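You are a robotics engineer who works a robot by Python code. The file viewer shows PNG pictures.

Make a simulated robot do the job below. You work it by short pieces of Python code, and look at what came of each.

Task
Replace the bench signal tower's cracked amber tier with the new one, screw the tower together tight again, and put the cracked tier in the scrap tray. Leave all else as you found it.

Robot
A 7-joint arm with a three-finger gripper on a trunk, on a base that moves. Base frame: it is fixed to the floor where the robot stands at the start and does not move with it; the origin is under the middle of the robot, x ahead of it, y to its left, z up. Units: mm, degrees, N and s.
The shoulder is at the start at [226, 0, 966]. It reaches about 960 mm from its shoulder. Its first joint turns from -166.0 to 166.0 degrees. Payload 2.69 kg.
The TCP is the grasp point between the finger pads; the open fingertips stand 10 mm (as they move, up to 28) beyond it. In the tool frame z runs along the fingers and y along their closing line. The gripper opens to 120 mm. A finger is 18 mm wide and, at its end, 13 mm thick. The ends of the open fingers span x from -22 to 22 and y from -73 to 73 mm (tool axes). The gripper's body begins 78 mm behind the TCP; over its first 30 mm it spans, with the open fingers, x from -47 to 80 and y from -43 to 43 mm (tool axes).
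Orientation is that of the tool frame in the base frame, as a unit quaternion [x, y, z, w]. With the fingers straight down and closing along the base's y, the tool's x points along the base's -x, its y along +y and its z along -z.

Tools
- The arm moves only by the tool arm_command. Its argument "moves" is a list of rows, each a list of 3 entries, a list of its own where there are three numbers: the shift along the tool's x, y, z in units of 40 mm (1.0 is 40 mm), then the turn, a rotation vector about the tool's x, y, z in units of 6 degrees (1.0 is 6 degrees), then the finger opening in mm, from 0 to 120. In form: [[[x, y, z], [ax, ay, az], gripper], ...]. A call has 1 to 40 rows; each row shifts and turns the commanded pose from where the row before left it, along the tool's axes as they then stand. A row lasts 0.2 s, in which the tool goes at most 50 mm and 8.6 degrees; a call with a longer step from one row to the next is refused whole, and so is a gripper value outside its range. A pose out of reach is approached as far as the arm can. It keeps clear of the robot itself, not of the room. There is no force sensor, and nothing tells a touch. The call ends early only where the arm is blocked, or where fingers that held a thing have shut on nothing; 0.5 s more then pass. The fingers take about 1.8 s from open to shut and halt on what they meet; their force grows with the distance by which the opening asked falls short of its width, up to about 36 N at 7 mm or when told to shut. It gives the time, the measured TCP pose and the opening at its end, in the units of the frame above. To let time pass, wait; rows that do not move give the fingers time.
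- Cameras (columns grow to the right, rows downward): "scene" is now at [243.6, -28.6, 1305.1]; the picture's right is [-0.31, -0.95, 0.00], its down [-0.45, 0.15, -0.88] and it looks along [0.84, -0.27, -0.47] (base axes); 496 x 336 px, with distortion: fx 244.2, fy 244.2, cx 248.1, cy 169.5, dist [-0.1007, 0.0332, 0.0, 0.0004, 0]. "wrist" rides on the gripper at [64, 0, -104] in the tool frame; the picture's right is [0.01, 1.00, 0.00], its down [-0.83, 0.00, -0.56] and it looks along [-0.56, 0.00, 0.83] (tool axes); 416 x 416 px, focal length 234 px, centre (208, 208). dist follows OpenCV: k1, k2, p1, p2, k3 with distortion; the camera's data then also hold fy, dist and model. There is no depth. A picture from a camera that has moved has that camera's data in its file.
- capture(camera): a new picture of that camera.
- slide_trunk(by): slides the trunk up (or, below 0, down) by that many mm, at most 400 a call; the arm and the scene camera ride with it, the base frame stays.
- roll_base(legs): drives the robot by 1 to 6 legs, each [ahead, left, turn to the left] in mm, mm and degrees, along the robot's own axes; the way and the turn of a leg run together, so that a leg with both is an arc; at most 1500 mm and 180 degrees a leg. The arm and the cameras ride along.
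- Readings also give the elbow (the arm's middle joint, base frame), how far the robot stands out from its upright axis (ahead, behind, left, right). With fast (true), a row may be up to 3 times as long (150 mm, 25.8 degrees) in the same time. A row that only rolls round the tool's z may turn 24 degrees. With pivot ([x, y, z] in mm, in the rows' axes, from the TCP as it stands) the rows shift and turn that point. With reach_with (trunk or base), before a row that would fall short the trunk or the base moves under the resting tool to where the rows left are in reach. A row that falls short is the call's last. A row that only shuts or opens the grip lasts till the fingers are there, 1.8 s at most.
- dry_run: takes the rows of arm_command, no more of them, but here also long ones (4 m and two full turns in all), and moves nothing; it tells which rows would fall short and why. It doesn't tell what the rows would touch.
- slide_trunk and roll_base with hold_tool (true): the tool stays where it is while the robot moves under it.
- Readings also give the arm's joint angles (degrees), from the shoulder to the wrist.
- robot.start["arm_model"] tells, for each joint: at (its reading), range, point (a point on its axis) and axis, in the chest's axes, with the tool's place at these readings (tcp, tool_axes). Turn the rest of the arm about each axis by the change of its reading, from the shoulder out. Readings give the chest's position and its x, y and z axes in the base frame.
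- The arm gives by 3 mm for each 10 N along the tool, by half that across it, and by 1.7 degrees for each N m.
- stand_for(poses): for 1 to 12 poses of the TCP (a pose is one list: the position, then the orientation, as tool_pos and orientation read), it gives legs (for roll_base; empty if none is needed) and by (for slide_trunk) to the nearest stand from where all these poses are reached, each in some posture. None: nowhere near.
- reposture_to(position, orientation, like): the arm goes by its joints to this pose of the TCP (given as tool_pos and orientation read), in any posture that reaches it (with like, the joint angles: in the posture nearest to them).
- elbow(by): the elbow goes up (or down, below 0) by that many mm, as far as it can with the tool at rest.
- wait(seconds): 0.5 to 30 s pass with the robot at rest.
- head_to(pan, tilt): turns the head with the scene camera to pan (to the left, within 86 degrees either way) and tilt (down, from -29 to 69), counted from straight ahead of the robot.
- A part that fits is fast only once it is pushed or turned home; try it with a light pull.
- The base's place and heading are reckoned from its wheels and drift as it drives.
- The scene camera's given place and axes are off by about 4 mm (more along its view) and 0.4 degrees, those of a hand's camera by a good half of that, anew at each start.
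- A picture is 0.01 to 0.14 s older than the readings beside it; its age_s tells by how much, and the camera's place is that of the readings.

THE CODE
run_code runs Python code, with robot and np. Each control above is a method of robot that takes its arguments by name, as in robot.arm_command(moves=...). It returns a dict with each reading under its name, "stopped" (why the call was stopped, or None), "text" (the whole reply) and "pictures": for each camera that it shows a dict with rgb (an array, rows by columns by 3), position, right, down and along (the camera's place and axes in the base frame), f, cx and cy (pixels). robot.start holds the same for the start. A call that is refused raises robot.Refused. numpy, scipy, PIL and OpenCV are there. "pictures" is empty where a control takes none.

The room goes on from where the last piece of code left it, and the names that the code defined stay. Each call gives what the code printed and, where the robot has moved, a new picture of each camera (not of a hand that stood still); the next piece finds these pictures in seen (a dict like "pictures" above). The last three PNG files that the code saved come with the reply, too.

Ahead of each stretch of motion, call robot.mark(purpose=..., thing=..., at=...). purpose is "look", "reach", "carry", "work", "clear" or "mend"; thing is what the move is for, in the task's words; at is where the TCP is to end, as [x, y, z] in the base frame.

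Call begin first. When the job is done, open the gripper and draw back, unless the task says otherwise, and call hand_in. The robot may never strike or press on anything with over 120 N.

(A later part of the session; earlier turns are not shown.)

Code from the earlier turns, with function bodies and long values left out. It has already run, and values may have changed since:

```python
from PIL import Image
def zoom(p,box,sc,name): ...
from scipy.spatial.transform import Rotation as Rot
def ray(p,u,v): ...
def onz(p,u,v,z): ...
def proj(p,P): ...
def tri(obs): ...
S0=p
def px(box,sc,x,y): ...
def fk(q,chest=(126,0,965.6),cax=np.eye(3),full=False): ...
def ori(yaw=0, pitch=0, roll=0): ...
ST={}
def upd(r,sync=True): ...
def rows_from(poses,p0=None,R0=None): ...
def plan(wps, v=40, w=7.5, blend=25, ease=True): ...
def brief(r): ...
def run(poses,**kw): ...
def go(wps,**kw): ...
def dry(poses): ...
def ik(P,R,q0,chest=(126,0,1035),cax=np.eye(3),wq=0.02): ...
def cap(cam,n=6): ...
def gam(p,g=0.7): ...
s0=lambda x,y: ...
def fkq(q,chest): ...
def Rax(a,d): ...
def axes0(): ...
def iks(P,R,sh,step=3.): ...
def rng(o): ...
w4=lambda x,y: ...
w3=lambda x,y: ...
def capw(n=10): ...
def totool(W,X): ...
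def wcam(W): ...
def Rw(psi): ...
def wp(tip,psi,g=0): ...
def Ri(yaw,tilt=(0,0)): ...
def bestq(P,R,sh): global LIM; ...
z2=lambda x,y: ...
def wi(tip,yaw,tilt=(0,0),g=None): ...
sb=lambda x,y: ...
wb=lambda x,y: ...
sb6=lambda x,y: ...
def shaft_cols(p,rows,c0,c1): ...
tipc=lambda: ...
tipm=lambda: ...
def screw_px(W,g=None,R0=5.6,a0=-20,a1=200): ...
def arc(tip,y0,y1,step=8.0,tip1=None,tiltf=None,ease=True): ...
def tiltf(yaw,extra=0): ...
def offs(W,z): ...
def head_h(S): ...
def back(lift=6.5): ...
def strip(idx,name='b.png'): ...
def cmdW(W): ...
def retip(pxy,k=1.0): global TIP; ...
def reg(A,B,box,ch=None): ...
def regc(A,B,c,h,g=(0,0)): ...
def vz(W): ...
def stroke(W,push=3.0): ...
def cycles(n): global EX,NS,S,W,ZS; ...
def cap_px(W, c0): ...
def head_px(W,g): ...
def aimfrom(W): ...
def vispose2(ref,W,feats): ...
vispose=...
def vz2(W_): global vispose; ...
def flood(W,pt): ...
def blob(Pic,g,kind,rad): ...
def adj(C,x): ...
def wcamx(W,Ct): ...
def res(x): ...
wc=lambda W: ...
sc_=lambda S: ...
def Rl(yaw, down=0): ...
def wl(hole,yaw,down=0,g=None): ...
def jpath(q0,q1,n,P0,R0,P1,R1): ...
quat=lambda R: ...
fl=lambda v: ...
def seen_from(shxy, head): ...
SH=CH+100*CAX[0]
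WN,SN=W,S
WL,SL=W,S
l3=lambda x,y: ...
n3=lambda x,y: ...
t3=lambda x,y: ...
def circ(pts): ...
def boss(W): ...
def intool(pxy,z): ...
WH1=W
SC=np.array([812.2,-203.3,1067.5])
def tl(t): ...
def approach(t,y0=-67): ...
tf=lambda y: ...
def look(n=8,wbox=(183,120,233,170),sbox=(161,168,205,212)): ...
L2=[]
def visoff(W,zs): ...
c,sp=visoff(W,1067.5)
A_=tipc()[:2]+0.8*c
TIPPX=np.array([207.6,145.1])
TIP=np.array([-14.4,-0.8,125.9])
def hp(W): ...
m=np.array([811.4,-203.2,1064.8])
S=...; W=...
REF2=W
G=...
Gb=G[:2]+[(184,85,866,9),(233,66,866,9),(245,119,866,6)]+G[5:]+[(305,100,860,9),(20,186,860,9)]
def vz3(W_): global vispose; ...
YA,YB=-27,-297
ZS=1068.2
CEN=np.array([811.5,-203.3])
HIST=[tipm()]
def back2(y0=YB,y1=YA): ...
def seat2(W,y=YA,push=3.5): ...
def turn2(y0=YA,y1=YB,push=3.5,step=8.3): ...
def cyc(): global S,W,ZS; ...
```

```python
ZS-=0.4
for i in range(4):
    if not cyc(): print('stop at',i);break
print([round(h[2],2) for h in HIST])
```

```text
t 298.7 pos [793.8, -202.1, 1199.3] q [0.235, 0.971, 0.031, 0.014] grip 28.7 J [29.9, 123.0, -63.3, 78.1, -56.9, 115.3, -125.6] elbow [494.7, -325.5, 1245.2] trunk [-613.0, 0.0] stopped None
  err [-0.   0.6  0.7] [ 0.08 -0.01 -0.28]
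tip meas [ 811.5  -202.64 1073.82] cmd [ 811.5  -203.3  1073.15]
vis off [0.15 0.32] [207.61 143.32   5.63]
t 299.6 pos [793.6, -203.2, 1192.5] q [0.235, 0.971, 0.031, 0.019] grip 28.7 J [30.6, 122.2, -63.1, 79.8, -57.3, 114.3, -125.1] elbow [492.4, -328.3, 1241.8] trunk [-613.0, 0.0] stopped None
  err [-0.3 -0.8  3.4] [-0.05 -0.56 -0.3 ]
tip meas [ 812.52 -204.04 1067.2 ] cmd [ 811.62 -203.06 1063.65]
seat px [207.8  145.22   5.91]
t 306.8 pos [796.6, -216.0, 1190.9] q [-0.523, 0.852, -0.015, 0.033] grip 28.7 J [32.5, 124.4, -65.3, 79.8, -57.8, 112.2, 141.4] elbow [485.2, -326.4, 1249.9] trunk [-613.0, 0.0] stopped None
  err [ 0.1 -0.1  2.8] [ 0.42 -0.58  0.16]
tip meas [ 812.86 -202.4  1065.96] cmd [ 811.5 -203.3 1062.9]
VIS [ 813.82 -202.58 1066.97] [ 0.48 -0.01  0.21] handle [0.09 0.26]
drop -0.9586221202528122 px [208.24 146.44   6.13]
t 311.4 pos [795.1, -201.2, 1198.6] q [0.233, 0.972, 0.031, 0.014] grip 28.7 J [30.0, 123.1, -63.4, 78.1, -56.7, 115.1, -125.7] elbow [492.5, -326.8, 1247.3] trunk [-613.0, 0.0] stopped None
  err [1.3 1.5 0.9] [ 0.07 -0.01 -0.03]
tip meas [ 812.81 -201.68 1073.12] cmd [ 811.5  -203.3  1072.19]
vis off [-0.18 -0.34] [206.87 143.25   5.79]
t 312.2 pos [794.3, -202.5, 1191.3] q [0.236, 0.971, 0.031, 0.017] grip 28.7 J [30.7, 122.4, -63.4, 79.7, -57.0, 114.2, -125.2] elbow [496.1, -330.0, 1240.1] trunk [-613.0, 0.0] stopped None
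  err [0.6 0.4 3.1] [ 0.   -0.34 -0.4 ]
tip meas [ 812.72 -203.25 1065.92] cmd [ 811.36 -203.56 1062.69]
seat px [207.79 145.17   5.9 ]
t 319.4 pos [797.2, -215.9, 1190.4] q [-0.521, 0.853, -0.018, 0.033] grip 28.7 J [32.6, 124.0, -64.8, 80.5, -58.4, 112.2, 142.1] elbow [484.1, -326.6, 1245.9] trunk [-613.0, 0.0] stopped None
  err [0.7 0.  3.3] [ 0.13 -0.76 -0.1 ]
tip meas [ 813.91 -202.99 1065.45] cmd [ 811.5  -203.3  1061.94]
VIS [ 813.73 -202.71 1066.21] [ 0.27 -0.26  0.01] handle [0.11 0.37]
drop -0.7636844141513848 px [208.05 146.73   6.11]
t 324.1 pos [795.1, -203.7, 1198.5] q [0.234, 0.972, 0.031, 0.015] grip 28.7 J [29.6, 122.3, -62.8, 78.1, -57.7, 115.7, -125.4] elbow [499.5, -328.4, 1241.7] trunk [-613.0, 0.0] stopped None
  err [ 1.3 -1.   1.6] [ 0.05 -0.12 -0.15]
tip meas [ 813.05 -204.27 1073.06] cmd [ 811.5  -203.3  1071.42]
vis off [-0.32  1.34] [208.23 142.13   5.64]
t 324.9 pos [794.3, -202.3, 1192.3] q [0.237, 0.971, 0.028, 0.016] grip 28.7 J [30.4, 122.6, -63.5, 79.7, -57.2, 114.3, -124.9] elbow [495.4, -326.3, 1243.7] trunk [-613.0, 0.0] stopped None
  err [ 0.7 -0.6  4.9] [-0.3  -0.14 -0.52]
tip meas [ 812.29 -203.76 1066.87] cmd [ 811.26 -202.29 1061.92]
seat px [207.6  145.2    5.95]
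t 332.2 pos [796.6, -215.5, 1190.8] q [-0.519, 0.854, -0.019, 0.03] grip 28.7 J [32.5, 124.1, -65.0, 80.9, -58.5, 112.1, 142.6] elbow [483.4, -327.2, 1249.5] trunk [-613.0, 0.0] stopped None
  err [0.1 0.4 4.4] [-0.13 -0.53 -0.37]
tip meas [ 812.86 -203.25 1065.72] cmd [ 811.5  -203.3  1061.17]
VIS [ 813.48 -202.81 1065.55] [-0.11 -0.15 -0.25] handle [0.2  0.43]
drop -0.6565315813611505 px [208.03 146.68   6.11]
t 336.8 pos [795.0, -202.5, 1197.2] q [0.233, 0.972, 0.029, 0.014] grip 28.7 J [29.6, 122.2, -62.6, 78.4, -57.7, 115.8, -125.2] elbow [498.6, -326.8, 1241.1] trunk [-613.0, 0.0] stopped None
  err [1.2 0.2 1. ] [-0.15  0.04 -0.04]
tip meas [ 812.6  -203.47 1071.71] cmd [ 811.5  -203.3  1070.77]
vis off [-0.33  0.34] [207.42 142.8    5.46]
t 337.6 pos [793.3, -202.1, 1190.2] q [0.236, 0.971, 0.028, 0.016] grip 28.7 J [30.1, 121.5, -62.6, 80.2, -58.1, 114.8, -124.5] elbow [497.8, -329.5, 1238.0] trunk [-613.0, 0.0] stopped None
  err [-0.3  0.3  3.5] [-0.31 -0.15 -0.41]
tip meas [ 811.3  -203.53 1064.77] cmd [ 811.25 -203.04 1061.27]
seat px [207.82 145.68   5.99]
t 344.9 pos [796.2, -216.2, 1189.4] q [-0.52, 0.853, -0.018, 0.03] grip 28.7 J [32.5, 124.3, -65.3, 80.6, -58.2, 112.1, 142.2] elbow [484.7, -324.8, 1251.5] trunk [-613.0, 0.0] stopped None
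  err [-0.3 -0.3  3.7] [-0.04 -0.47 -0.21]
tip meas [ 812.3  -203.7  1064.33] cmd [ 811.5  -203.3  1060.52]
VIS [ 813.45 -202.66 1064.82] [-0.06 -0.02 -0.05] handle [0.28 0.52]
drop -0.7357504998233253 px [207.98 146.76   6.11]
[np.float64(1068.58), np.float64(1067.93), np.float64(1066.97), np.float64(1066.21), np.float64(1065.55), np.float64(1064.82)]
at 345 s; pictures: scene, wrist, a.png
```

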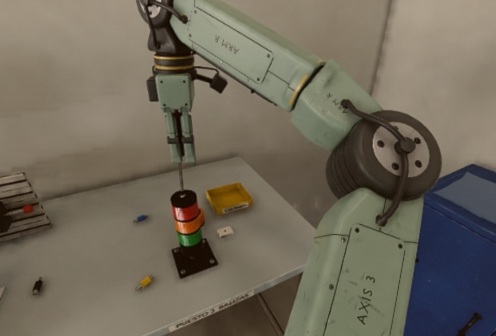

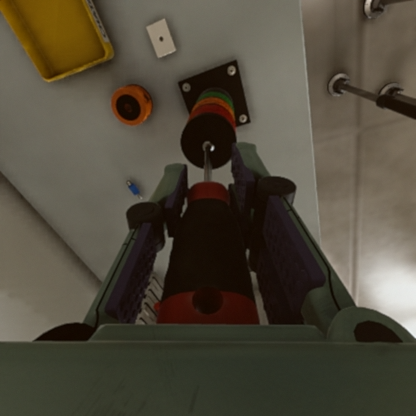

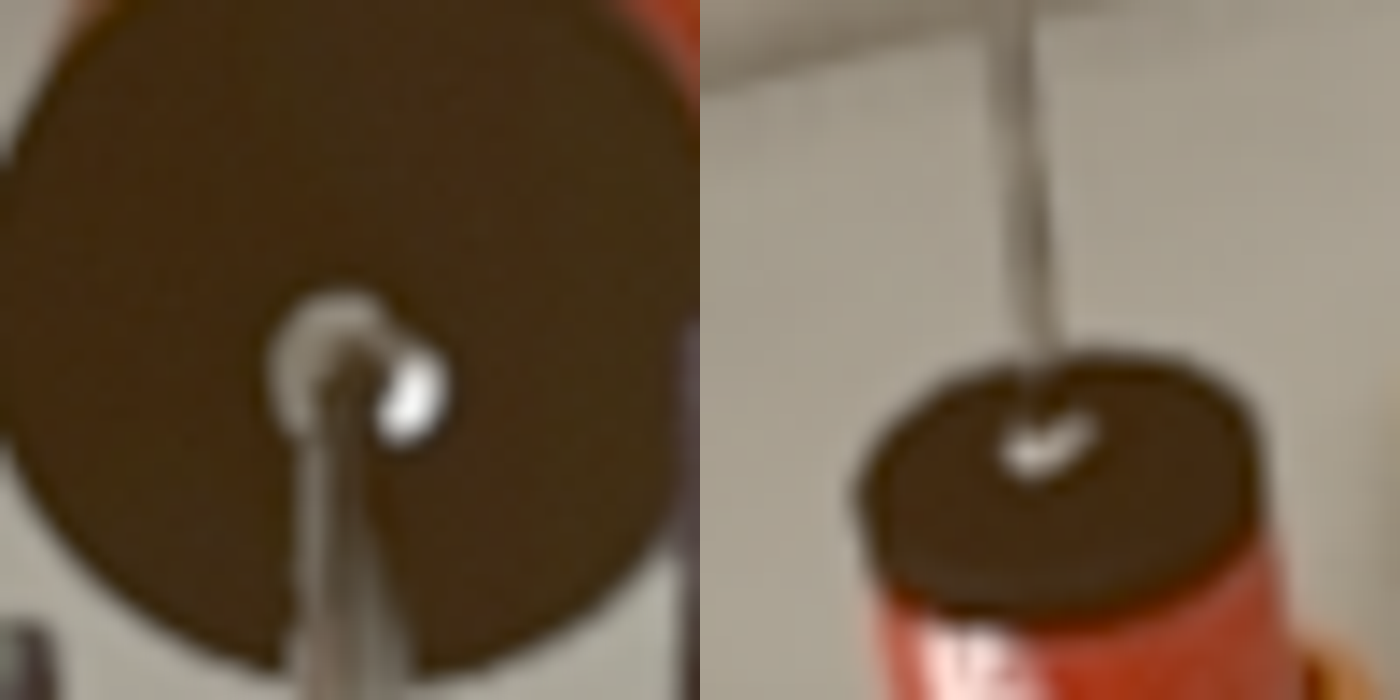

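```python
def yawerr(): return np.degrees(Rot.from_matrix(ST['mR']@ST['R'].T).as_rotvec())[2]
def hole_px(W):
    a=W['avg'];R_=a[...,0]-a[...,1]
    return regc(WH1,W,(208,300),18)
def part(y0,y1,push=5,step=8.3):
    global W,S,ZS
    W,S=turn2(y0,y1,push=push,step=step);ZS-=(y0-y1)/360
    h=hole_px(W);print('>> yaw',y1,'lag',round(yawerr(),2),'handle',h,'px',hp(W),'grip',ST['r']['grip_width'])
    return abs(h[0]-0.8)<1.2 and yawerr()<0.35 and abs(ST['r']['grip_width']-28.7)<0.25
TIPPX=np.array([207.7,145.5])
W,S=back2()
if seat2(W):
    print(hole_px(W))
    for y0,y1 in ((-27,-147),(-147,-227),(-227,-297)):
        if not part(y0,y1): print('resistance?');break
    else:
        t=vz3(W);print('drop',t[2]-HIST[-1][2]);HIST.append(t)
```

```text
t 349.6 pos [793.8, -202.0, 1198.3] q [0.236, 0.971, 0.03, 0.014] grip 28.7 J [29.7, 122.0, -62.6, 78.7, -57.7, 115.7, -124.7] elbow [498.7, -326.9, 1243.4] trunk [-613.0, 0.0] stopped None
  err [-0.   0.7  2.8] [-0.03  0.02 -0.4 ]
tip meas [ 811.43 -202.82 1072.81] cmd [ 811.5  -203.3  1070.03]
vis off [ 0.51 -0.55] [206.99 143.7    5.62]
t 350.6 pos [794.7, -202.4, 1191.1] q [0.235, 0.971, 0.031, 0.017] grip 28.7 J [30.7, 122.0, -63.0, 80.2, -57.4, 114.2, -124.7] elbow [495.8, -328.2, 1239.5] trunk [-613.0, 0.0] stopped None
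  err [0.5 0.7 5.1] [ 0.   -0.34 -0.29]
tip meas [ 813.13 -203.12 1065.73] cmd [ 811.88 -203.72 1060.53]
seat px [207.82 145.2    5.73]
[1.08 0.14]
t 354.2 pos [816.2, -198.9, 1190.7] q [0.959, 0.282, 0.035, -0.005] grip 28.7 J [27.9, 124.2, -67.1, 76.9, -58.1, 112.0, -7.1] elbow [504.1, -315.0, 1251.3] trunk [-613.0, 0.0] stopped None
  err [-0.5  1.2  5.4] [-0.1  -0.37 -0.24]
tip meas [ 811.78 -202.32 1064.1 ] cmd [ 811.5 -203.3 1058.7]
>> yaw -147 lag -0.24 handle [0.65 0.31] px [207.28 146.01   6.  ] grip 28.7
t 356.7 pos [812.6, -212.4, 1189.6] q [0.917, -0.398, 0.036, -0.012] grip 28.7 J [29.5, 124.0, -66.3, 78.1, -60.2, 112.3, 71.5] elbow [495.9, -322.9, 1251.9] trunk [-613.0, 0.0] stopped None
  err [0.9 0.8 4.8] [ 0.13 -0.24  0.14]
tip meas [ 812.89 -202.17 1063.29] cmd [ 811.5  -203.3  1058.48]
>> yaw -227 lag 0.14 handle [0.74 0.  ] px [207.52 146.77   5.82] grip 28.7
t 359.3 pos [797.9, -215.8, 1189.1] q [-0.523, 0.852, -0.019, 0.03] grip 28.7 J [32.3, 123.9, -64.9, 80.8, -58.7, 112.4, 142.1] elbow [485.5, -326.8, 1249.8] trunk [-613.0, 0.0] stopped None
  err [1.4 0.1 5.6] [-0.15 -0.52  0.14]
tip meas [ 814.05 -203.45 1064.02] cmd [ 811.5  -203.3  1058.28]
>> yaw -297 lag 0.14 handle [ 1.07 -0.  ] px [208.06 146.59   6.05] grip 28.7
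VIS [ 813.4  -202.72 1064.04] [-0.23 -0.04  0.32] handle [0.44 0.52]
drop -0.7740756692246578
at 359 s; pictures: scene, wrist, a.png
```

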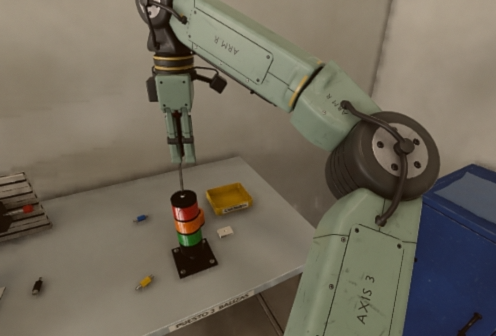

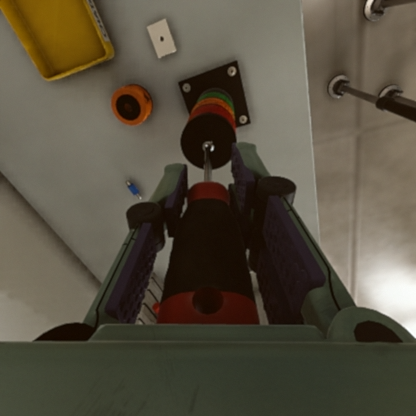

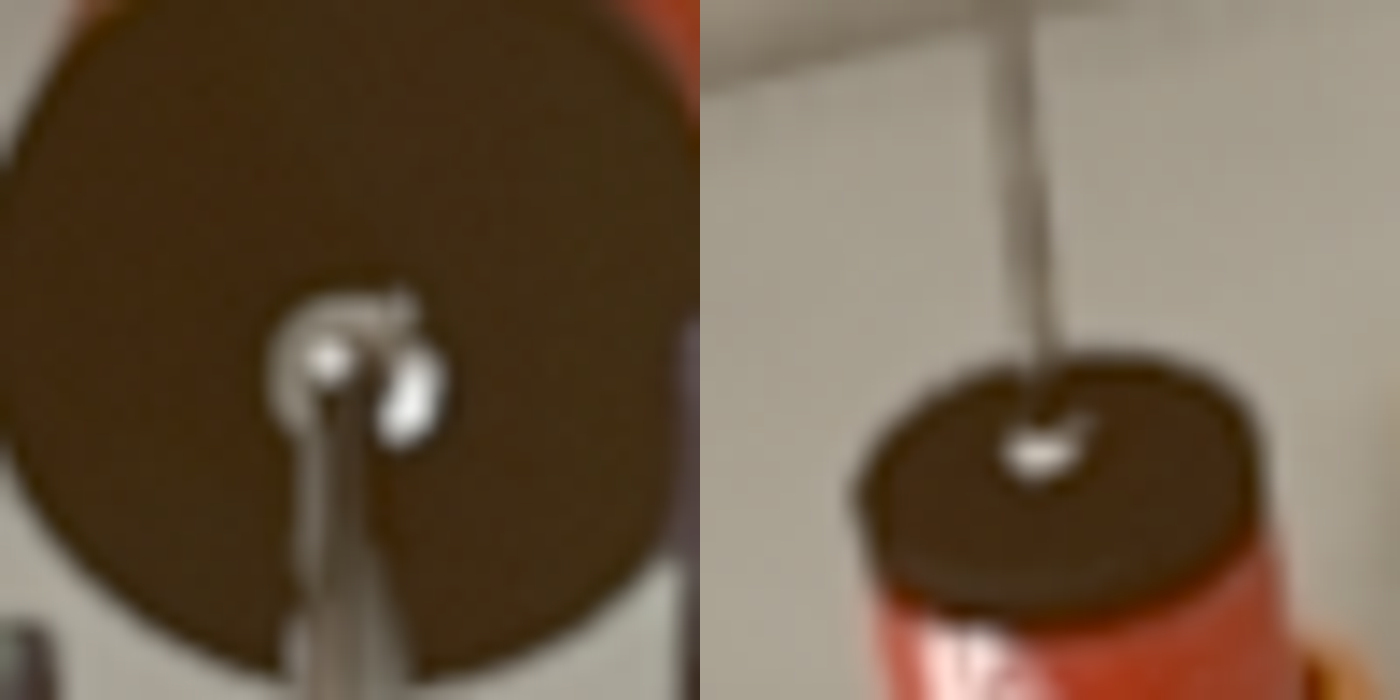

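```python
ZS+=0.3
W,S=back2(YB,-117)
robot.mark(purpose="work",thing="tighten the tower's centre screw",at=[815,-203,1189])
YC=-117
if seat2(W,y=-117,push=4.5):
    print(hole_px(W))
    for k in range(5):
        ok=part(YC,YC-30,push=6,step=6);YC-=30
        if not ok: print('resistance?');break
zoom(gam(W,0.6),(118,130,298,330),4,'b.png')
```

```text
t 362.9 pos [813.2, -197.3, 1196.1] q [0.852, 0.522, 0.036, -0.009] grip 28.7 J [26.5, 122.3, -64.4, 75.8, -59.3, 115.0, -35.8] elbow [513.8, -316.0, 1242.2] trunk [-613.0, 0.0] stopped None
  err [ 0.7 -0.4 -0. ] [ 0.27 -0.13 -0.03]
tip meas [ 812.52 -203.07 1069.51] cmd [ 811.5  -203.3  1069.58]
vis off [-0.5   1.74] [206.39 143.05   5.39]
t 363.9 pos [812.1, -195.1, 1189.9] q [0.852, 0.522, 0.034, -0.003] grip 28.7 J [27.0, 121.9, -64.4, 77.7, -59.6, 114.2, -35.0] elbow [512.7, -321.7, 1242.3] trunk [-613.0, 0.0] stopped None
  err [0.  0.5 4.3] [-0.43 -0.29 -0.05]
tip meas [ 811.78 -202.43 1063.39] cmd [ 811.12 -201.99 1059.08]
seat px [207.4  145.25   5.75]
[0.66 0.18]
t 365.4 pos [816.8, -199.0, 1190.1] q [0.957, 0.29, 0.034, -0.006] grip 28.7 J [27.6, 123.8, -66.8, 76.8, -58.5, 112.5, -7.8] elbow [509.3, -317.6, 1248.7] trunk [-613.0, 0.0] stopped None
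  err [0.2 0.7 5.7] [-0.05 -0.24  0.71]
tip meas [ 812.15 -202.39 1063.51] cmd [ 811.41 -202.97 1057.87]
>> yaw -147 lag 0.71 handle [0.57 0.4 ] px [207.27 145.93   5.95] grip 28.7
resistance?
at 365 s; pictures: scene, wrist, a.png, b.png
```

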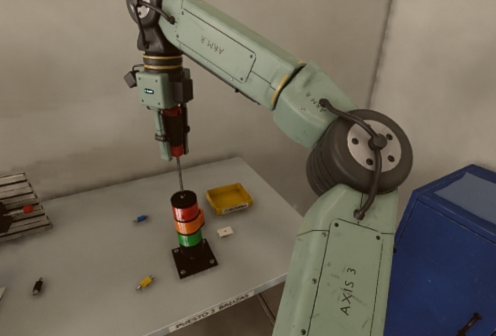

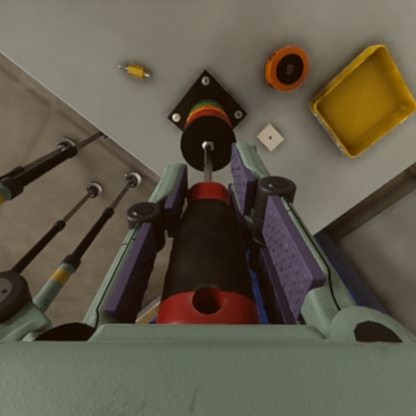

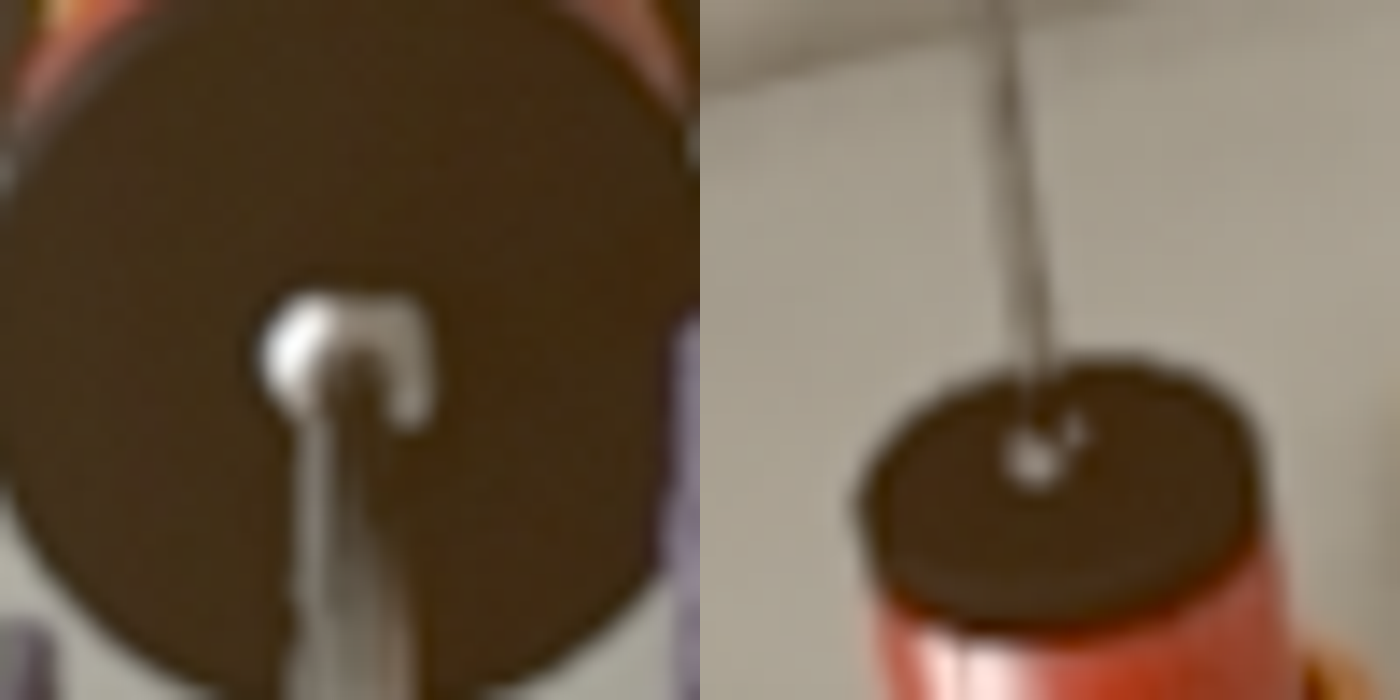

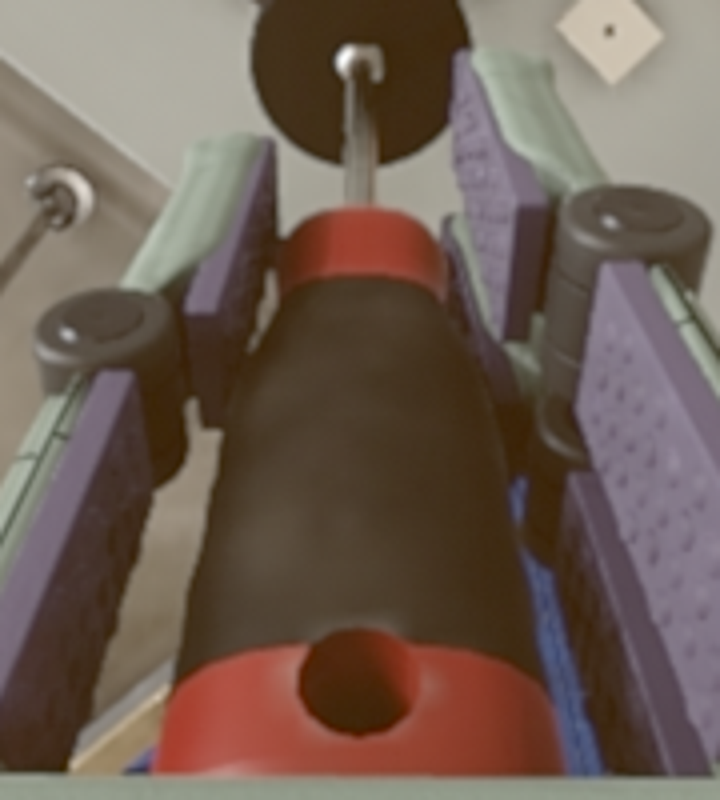

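```python
part(YC,YC-10,push=7,step=4);YC-=10
zoom(gam(W,0.6),(118,130,298,330),4,'b.png')
```

```text
t 366.5 pos [818.4, -199.3, 1190.2] q [0.978, 0.204, 0.034, -0.003] grip 28.7 J [27.7, 124.3, -67.3, 76.9, -58.6, 112.1, 2.1] elbow [504.6, -314.8, 1250.9] trunk [-613.0, 0.0] stopped None
  err [1.  2.  6.1] [-0.33 -0.3   0.55]
tip meas [ 813.14 -201.83 1063.61] cmd [ 811.43 -203.06 1057.5 ]
>> yaw -157 lag 0.55 handle [0.64 0.4 ] px [207.23 146.24   5.91] grip 28.7
at 367 s; pictures: scene, wrist, a.png, b.png
```

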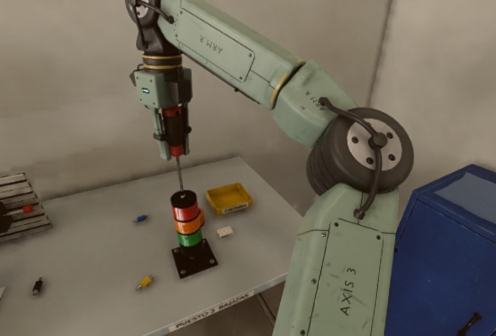

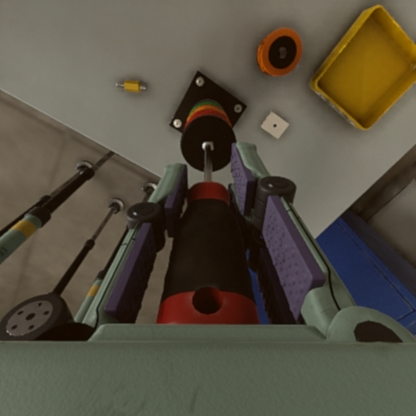

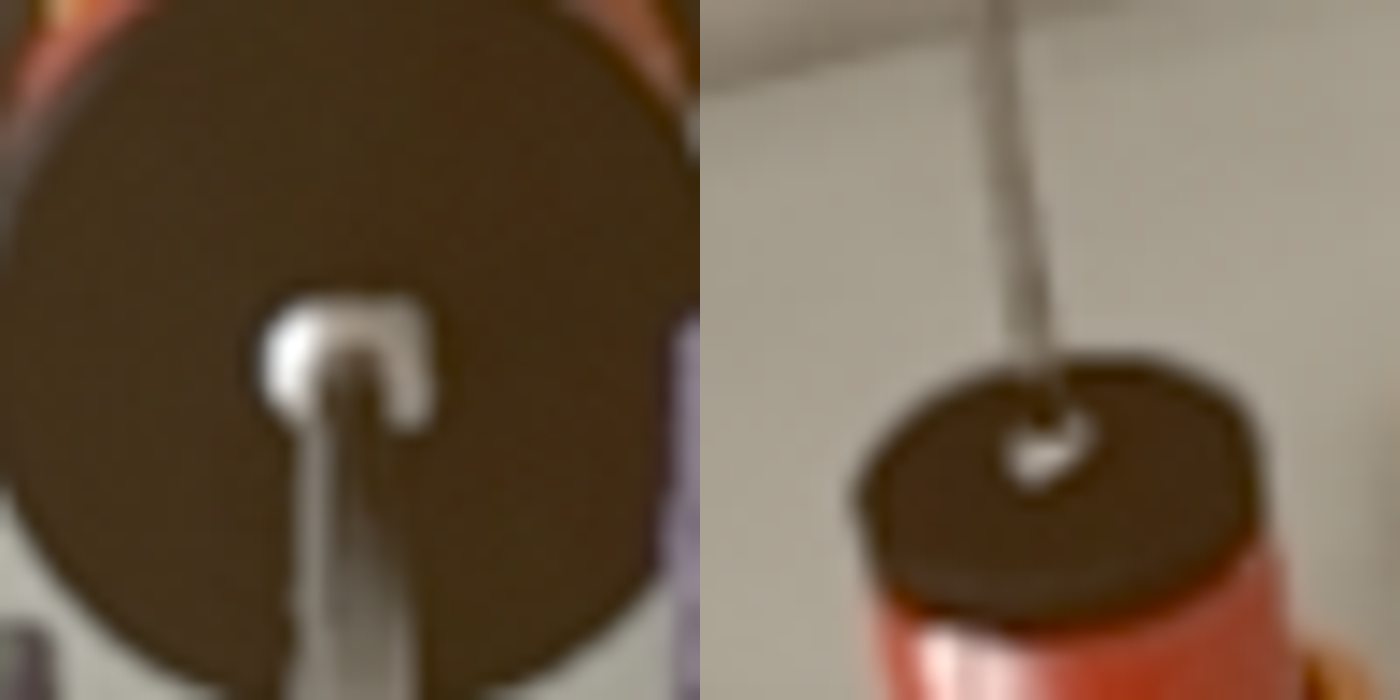

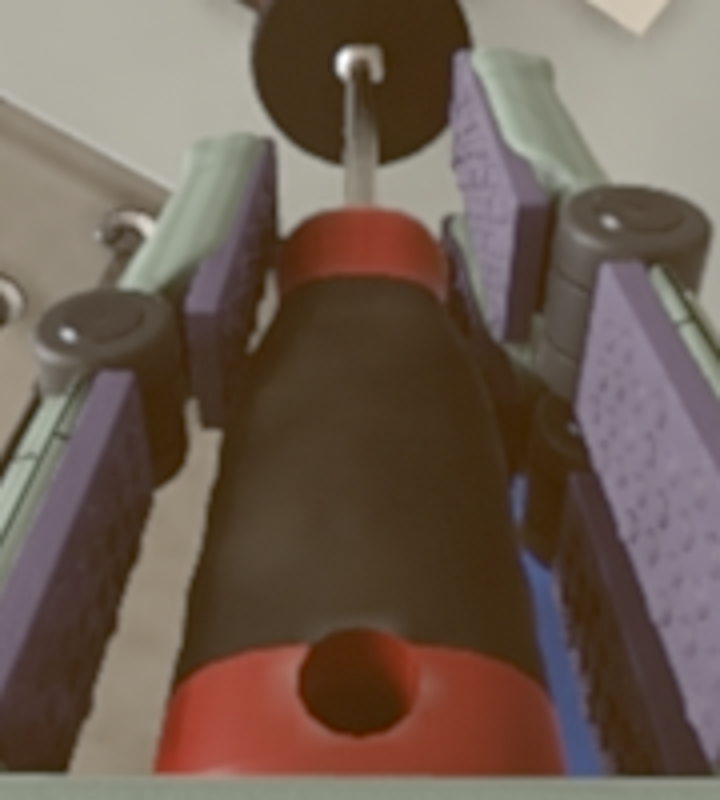

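```python
part(YC,YC-15,push=8,step=4);YC-=15
zoom(gam(W,0.6),(118,130,298,330),4,'b.png')
```

```text
t 367.9 pos [817.3, -201.8, 1190.5] q [0.997, 0.073, 0.035, -0.001] grip 28.7 J [27.7, 124.2, -67.3, 76.9, -59.4, 112.3, 17.0] elbow [504.6, -314.8, 1250.9] trunk [-613.0, 0.0] stopped None
  err [-0.4  2.1  7.2] [-0.51 -0.32  0.37]
tip meas [ 811.74 -202.21 1063.9 ] cmd [ 811.46 -203.15 1056.7 ]
>> yaw -172 lag 0.37 handle [0.86 0.33] px [207.18 146.61   5.89] grip 28.7
at 368 s; pictures: scene, wrist, a.png, b.png
```

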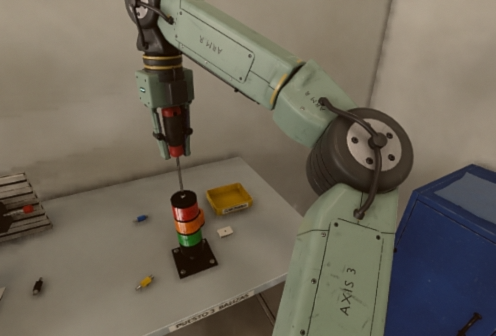

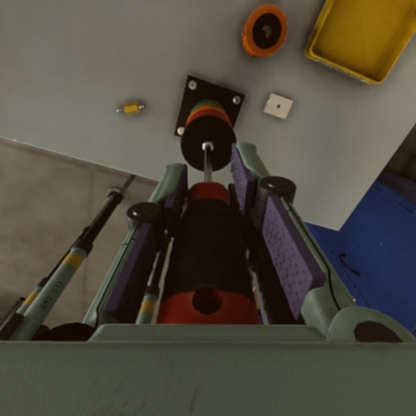

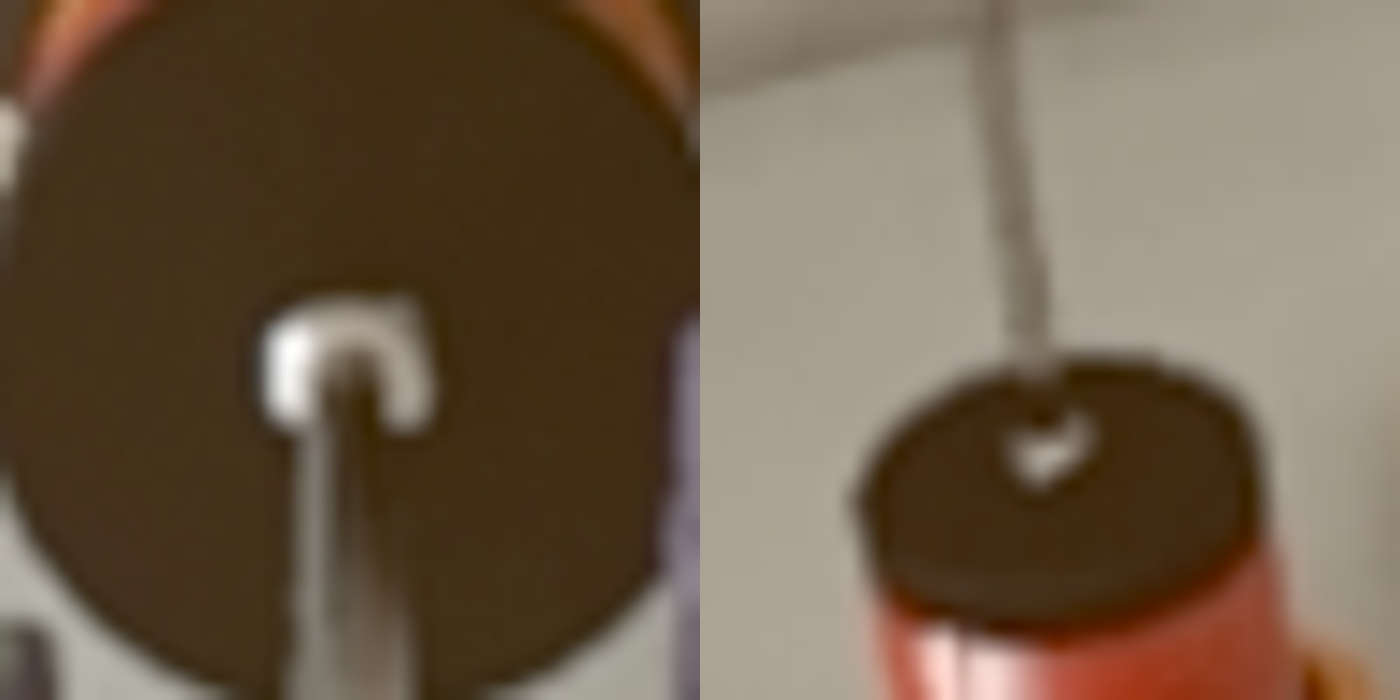

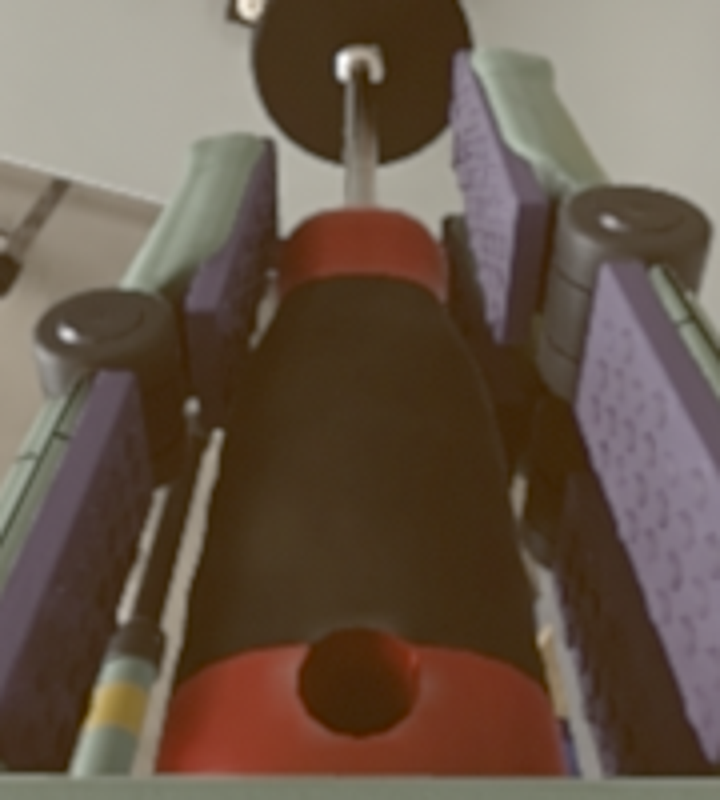

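```python
for k in range(3):
    part(YC,YC-20,push=8,step=5);YC-=20
    h=hole_px(W)
    if yawerr()>0.95 or abs(h[0]-0.8)>1.0 or abs(ST['r']['grip_width']-28.7)>0.25 or tipm()[2]>1065.3: break
zoom(gam(W,0.6),(118,130,298,330),4,'b.png')
```

```text
t 369.1 pos [817.1, -204.5, 1190.1] q [0.995, -0.097, 0.039, -0.005] grip 28.7 J [28.5, 124.3, -66.9, 77.5, -59.7, 111.9, 36.3] elbow [502.2, -315.8, 1250.0] trunk [-613.0, 0.0] stopped None
  err [0.3 3.  7.6] [-0.17 -0.6   0.88]
tip meas [ 813.05 -200.63 1063.5 ] cmd [ 811.48 -203.22 1056.01]
>> yaw -192 lag 0.88 handle [0.81 0.25] px [207.28 146.83   5.83] grip 28.7
t 370.5 pos [814.6, -208.8, 1190.9] q [0.962, -0.27, 0.038, -0.008] grip 28.7 J [29.0, 124.1, -66.7, 78.0, -60.2, 112.1, 56.2] elbow [498.5, -320.2, 1248.2] trunk [-613.0, 0.0] stopped None
  err [0.2 2.2 8.8] [-0.07 -0.39  0.68]
tip meas [ 812.51 -201.27 1064.42] cmd [ 811.49 -203.26 1055.64]
>> yaw -212 lag 0.68 handle [0.7  0.34] px [207.43 146.97   5.92] grip 28.7
t 371.8 pos [811.0, -212.0, 1189.8] q [0.903, -0.428, 0.039, -0.011] grip 28.7 J [29.9, 124.0, -66.2, 78.9, -60.4, 112.0, 75.7] elbow [497.1, -317.7, 1247.8] trunk [-613.0, 0.0] stopped None
  err [0.3 1.9 8.1] [-0.3  -0.48  1.33]
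tip meas [ 812.59 -202.05 1063.48] cmd [ 811.49 -203.28 1055.42]
>> yaw -232 lag 1.33 handle [0.82 0.17] px [207.57 146.54   5.64] grip 28.7
at 372 s; pictures: scene, wrist, a.png, b.png
```

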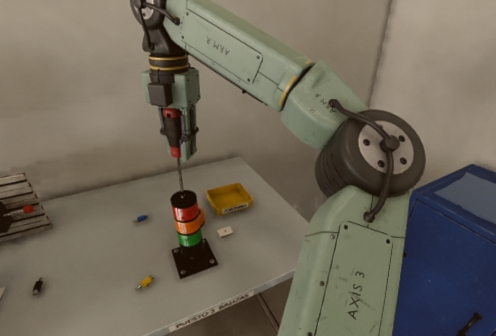

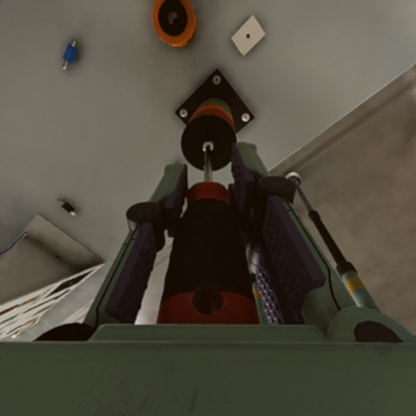

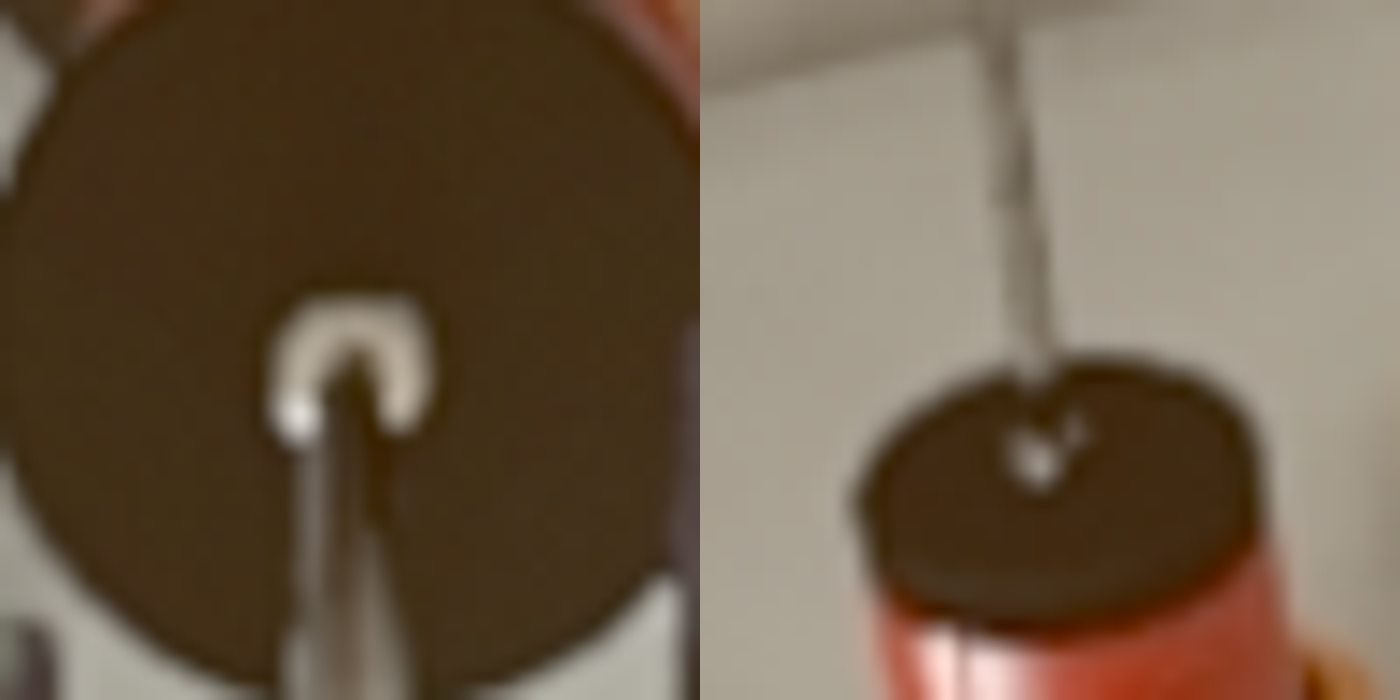

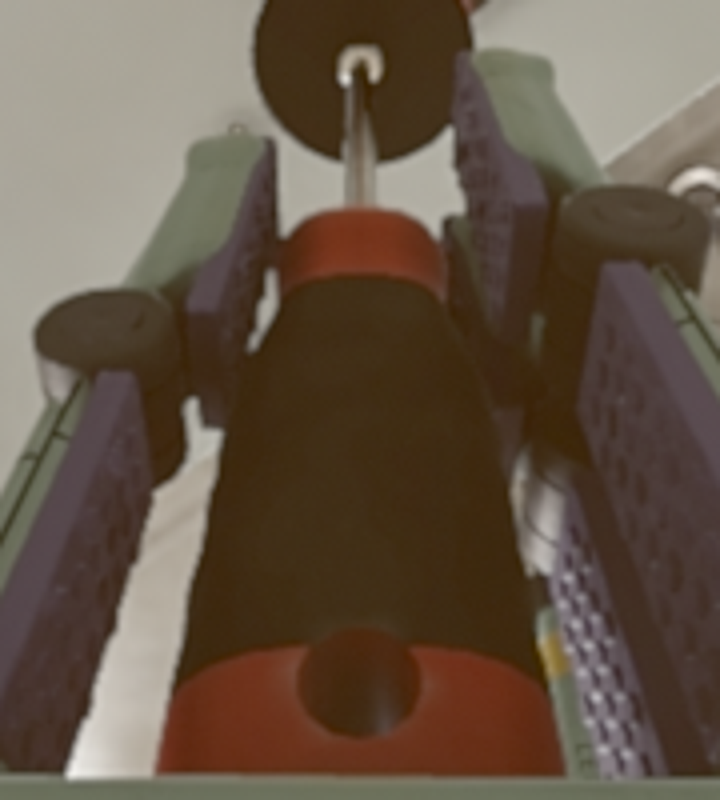

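```python
part(YC,YC-15,push=8,step=4);YC-=15
im=Image.new('RGB',(1600,400))
for k,(W_,S_) in enumerate(L2[-8:]):
    im.paste(Image.fromarray(gam(S_,0.6)).crop((175,187,191,203)).resize((200,200),Image.BICUBIC),(200*k,0))
    im.paste(Image.fromarray(gam(W_,0.6)).crop((198,136,218,156)).resize((200,200),Image.BICUBIC),(200*k,200))
im.save('b.png')
```

```text
t 373.0 pos [807.4, -213.3, 1189.3] q [0.841, -0.539, 0.037, -0.018] grip 28.7 J [30.5, 124.0, -65.7, 79.3, -60.1, 112.1, 90.2] elbow [491.0, -322.9, 1246.2] trunk [-613.0, 0.0] stopped None
  err [-0.1  2.1  7.9] [-0.03 -0.62  1.76]
tip meas [ 812.42 -201.1  1063.27] cmd [ 811.5  -203.29 1055.32]
>> yaw -247 lag 1.76 handle [-0.62  0.74] px [207.53 145.36   5.61] grip 28.7
at 373 s; pictures: scene, wrist, a.png, b.png
```

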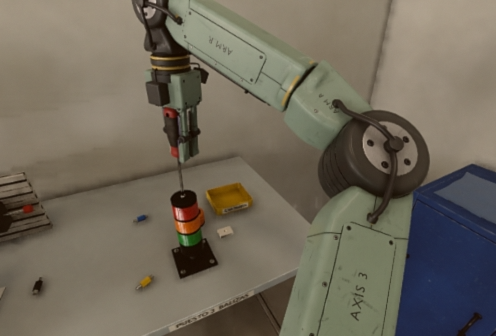

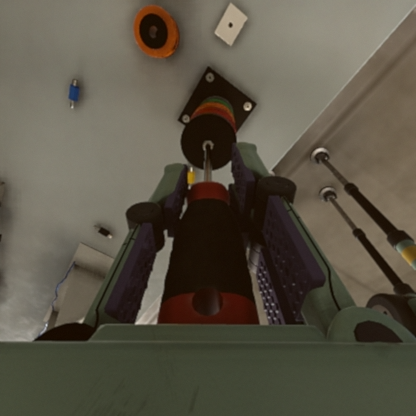

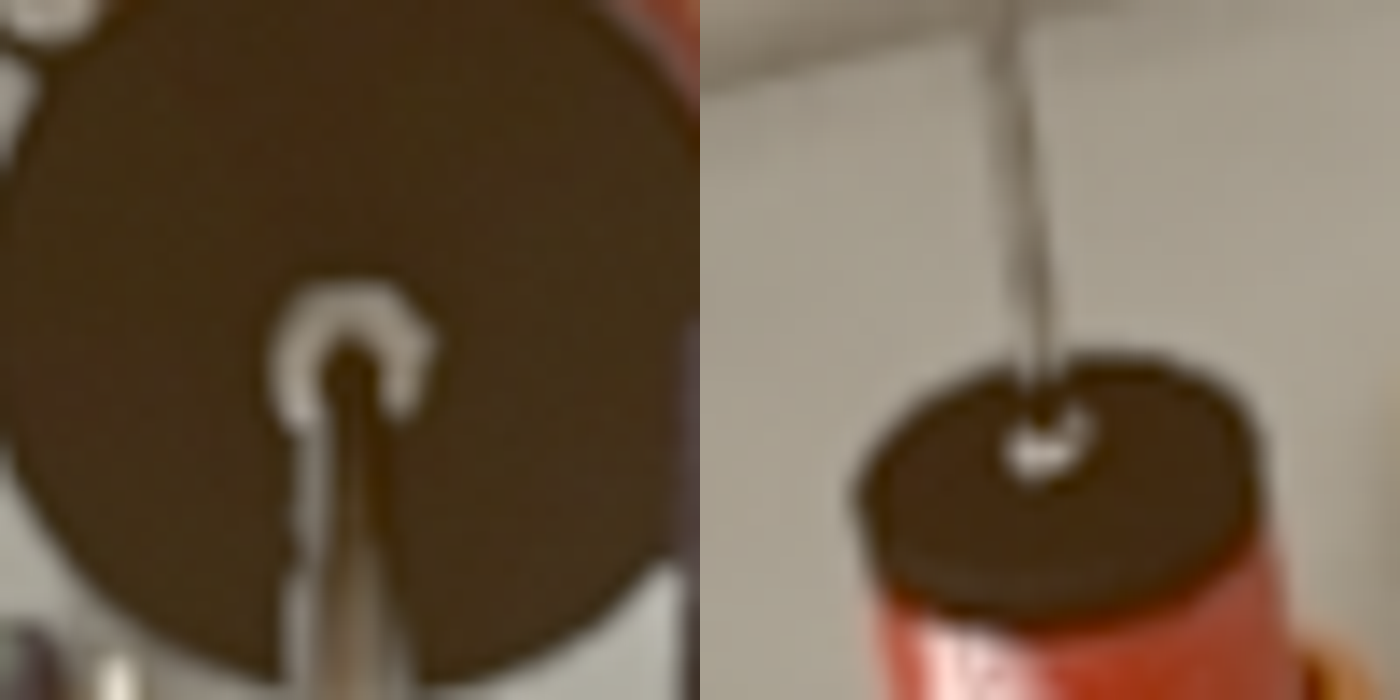

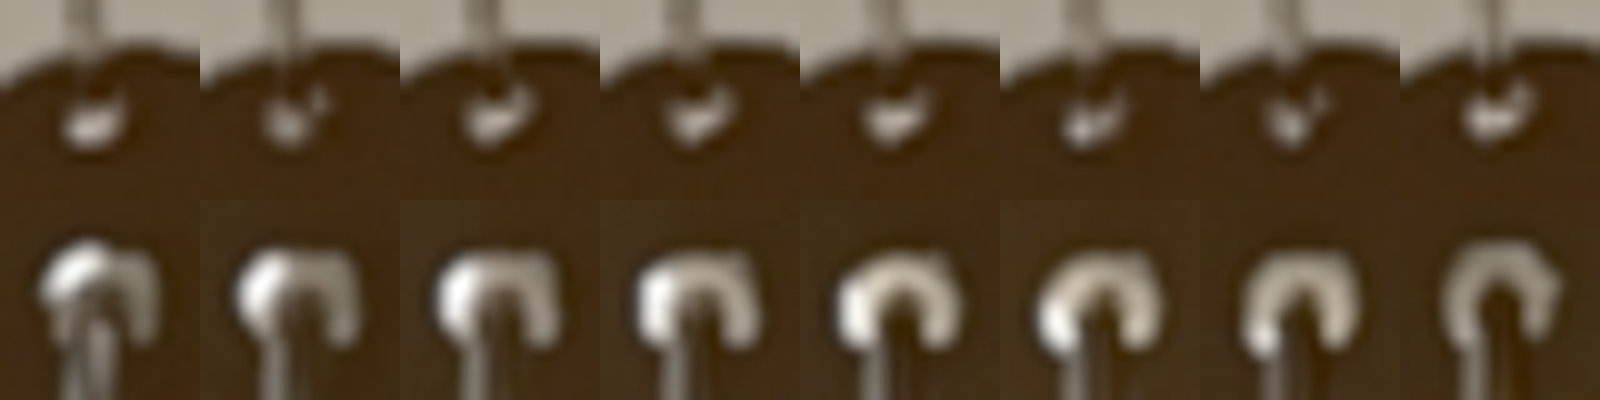

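```python
robot.mark(purpose="clear",thing="the tower's centre screw",at=[812,-210,1212])
t=tipc()
pl=[wi([*t[:2],1058],YC+2.5,tf(YC)),wi([*t[:2],1065],YC+3,tf(YC)),wi([*t[:2],1074],YC+3,tl(5)),wi([t[0]+3,t[1],1086],YC+3,tl(7))]
d=dry(pl)
if 'every row' in d['text']: r=run(pl)
W,S=look(n=14,wbox=(178,110,238,170))
print('cabinet corner',tri([(S0,488,191),(SL,414,192)]))
print('cabinet floor',onz(SL,357,326,0),[onz(wc(WN),u,v,0) for u,v in[(1,218),(73,230)]])
```

```text
every row is in reach
t 374.2 pos [806.3, -218.6, 1214.7] q [0.845, -0.531, 0.051, -0.037] grip 28.7 J [30.8, 124.0, -62.4, 76.8, -60.9, 113.3, 88.4] elbow [490.9, -322.1, 1249.5] trunk [-613.0, 0.0] stopped None
  err [ 2.3 -0.3  3.3] [-0.3   0.12 -0.17]
tip meas [ 816.61 -204.22 1089.22] cmd [ 814.5  -203.29 1086.  ]
cabinet corner (array([ 588.22, -944.07,  894.85]), [array([-3.4,  0.8]), array([ 2.5, -1. ])])
cabinet floor [ 580.92 -941.89    0.  ] [array([  25.86, -866.2 ,    0.  ]), array([ 361.95, -916.97,    0.  ])]
at 374 s; pictures: scene, wrist, a.png
```

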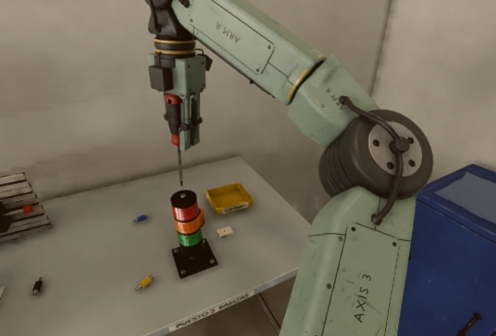

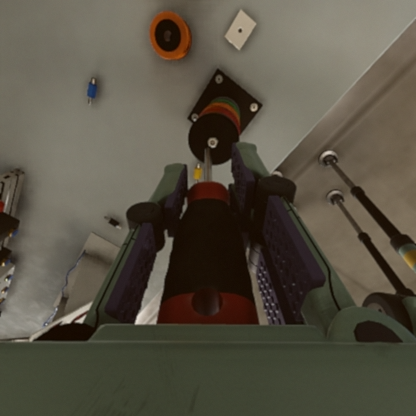

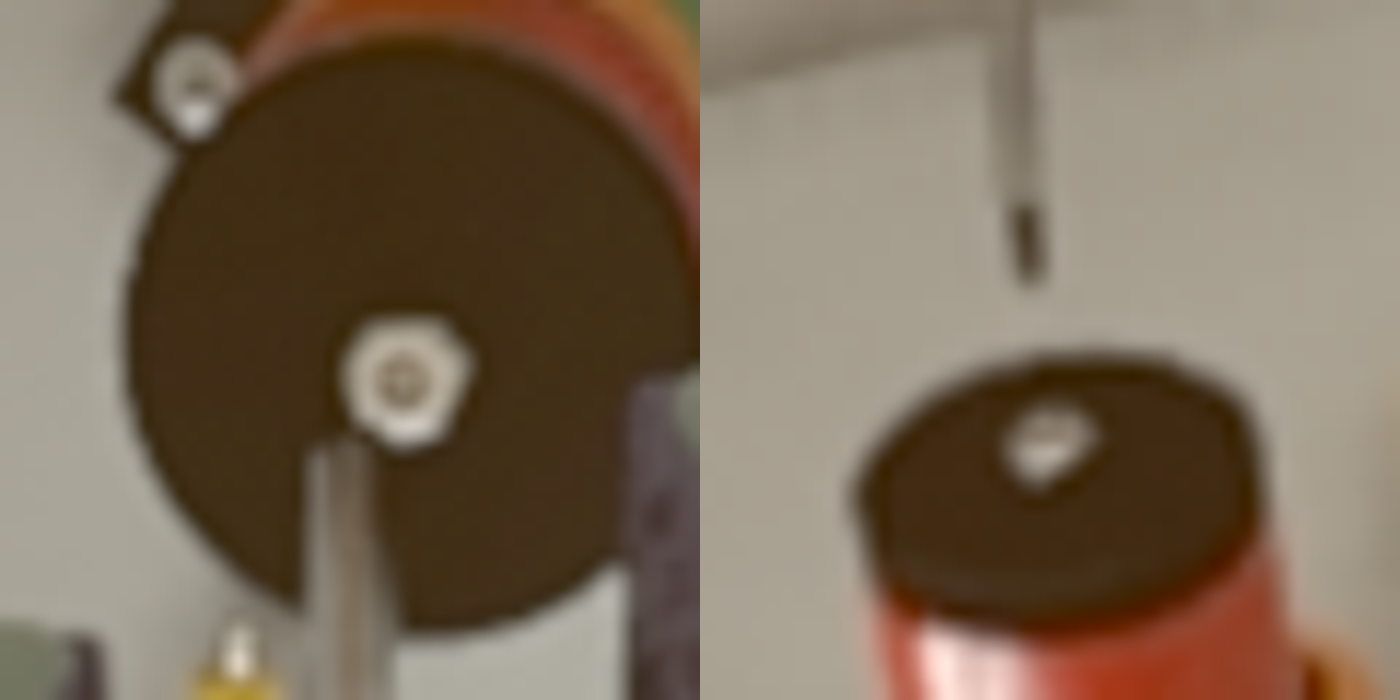

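```python
B0=np.array(ST['r']['robot x, y, heading']);print(B0,SH)
def seen_from(shxy,head):
    Rz=Rax([0,0,1],B0[2]-head);s1=np.array([*shxy,0.]);s0=np.array([SH[0],SH[1],0])
    return lambda w:(s0+Rz@(np.array(w[0],float)-s1),Rz@w[1],w[2])
def wt_(tip,yaw,down,g=None):
    R=Rl(yaw,down);return (np.array(tip,float)-R@TIP,R,ST['g'] if g is None else g)
T=seen_from((490,-375),0)
tipH=np.array([1190,40,862.])
pl=plan([T(wt_([1100,-90,1010],40,55)),T(wt_(tipH+[0,0,50],85,21)),T(wt_(tipH+[0,0,-35],85,21))],v=48,w=8.5,blend=50)
print(len(pl),robot.dry_run(moves=rows_from(pl))['text'][:200])
P,R,_=wt_(tipH+[0,0,-25],85,21);print(P)
for q,m_,e in iks(P,R,(490,-375,1036),step=21):
    if q[1]>0 and q[5]>0 and q[2]<0: print(np.round(q),np.round(e))
for pt in ((-22,14,27),(-22,30,-20),(-47,0,-78),(-33,43,-78),(-60,0,-235)): print(pt,np.round(P+R@np.array(pt),1))
```

```text
[176.1  74.1 -37.9] [ 357.31  -64.25 1035.92]
18 every row is in reach
[1180.68  -74.21  891.12]
[   7.  106. -147.   52.   48.   58. -111.] [ 844. -400. 1107.]
[  14.  100. -126.   52.   23.   53. -102.] [ 845. -434. 1075.]
[  18.   91. -105.   52.   -5.   51.  -90.] [ 843. -455. 1031.]
[ 19.  81. -84.  52. -33.  55. -78.] [ 838. -458.  981.]
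[ 16.  71. -63.  52. -58.  62. -70.] [ 831. -441.  936.]
[ 10.  64. -42.  52. -78.  70. -66.] [ 824. -412.  903.]
[  2.  60. -21.  52. -96.  78. -66.] [ 818. -376.  884.]
(-22, 14, 27) [1196.3  -57.   861.6]
(-22, 30, -20) [1208.3 -102.8  876.7]
(-47, 0, -78) [1172.8 -162.8  871.7]
(-33, 43, -78) [1216.1 -162.1  885. ]
(-60, 0, -235) [1159.4 -315.1  909.9]
at 374 s; pictures: scene, wrist
```

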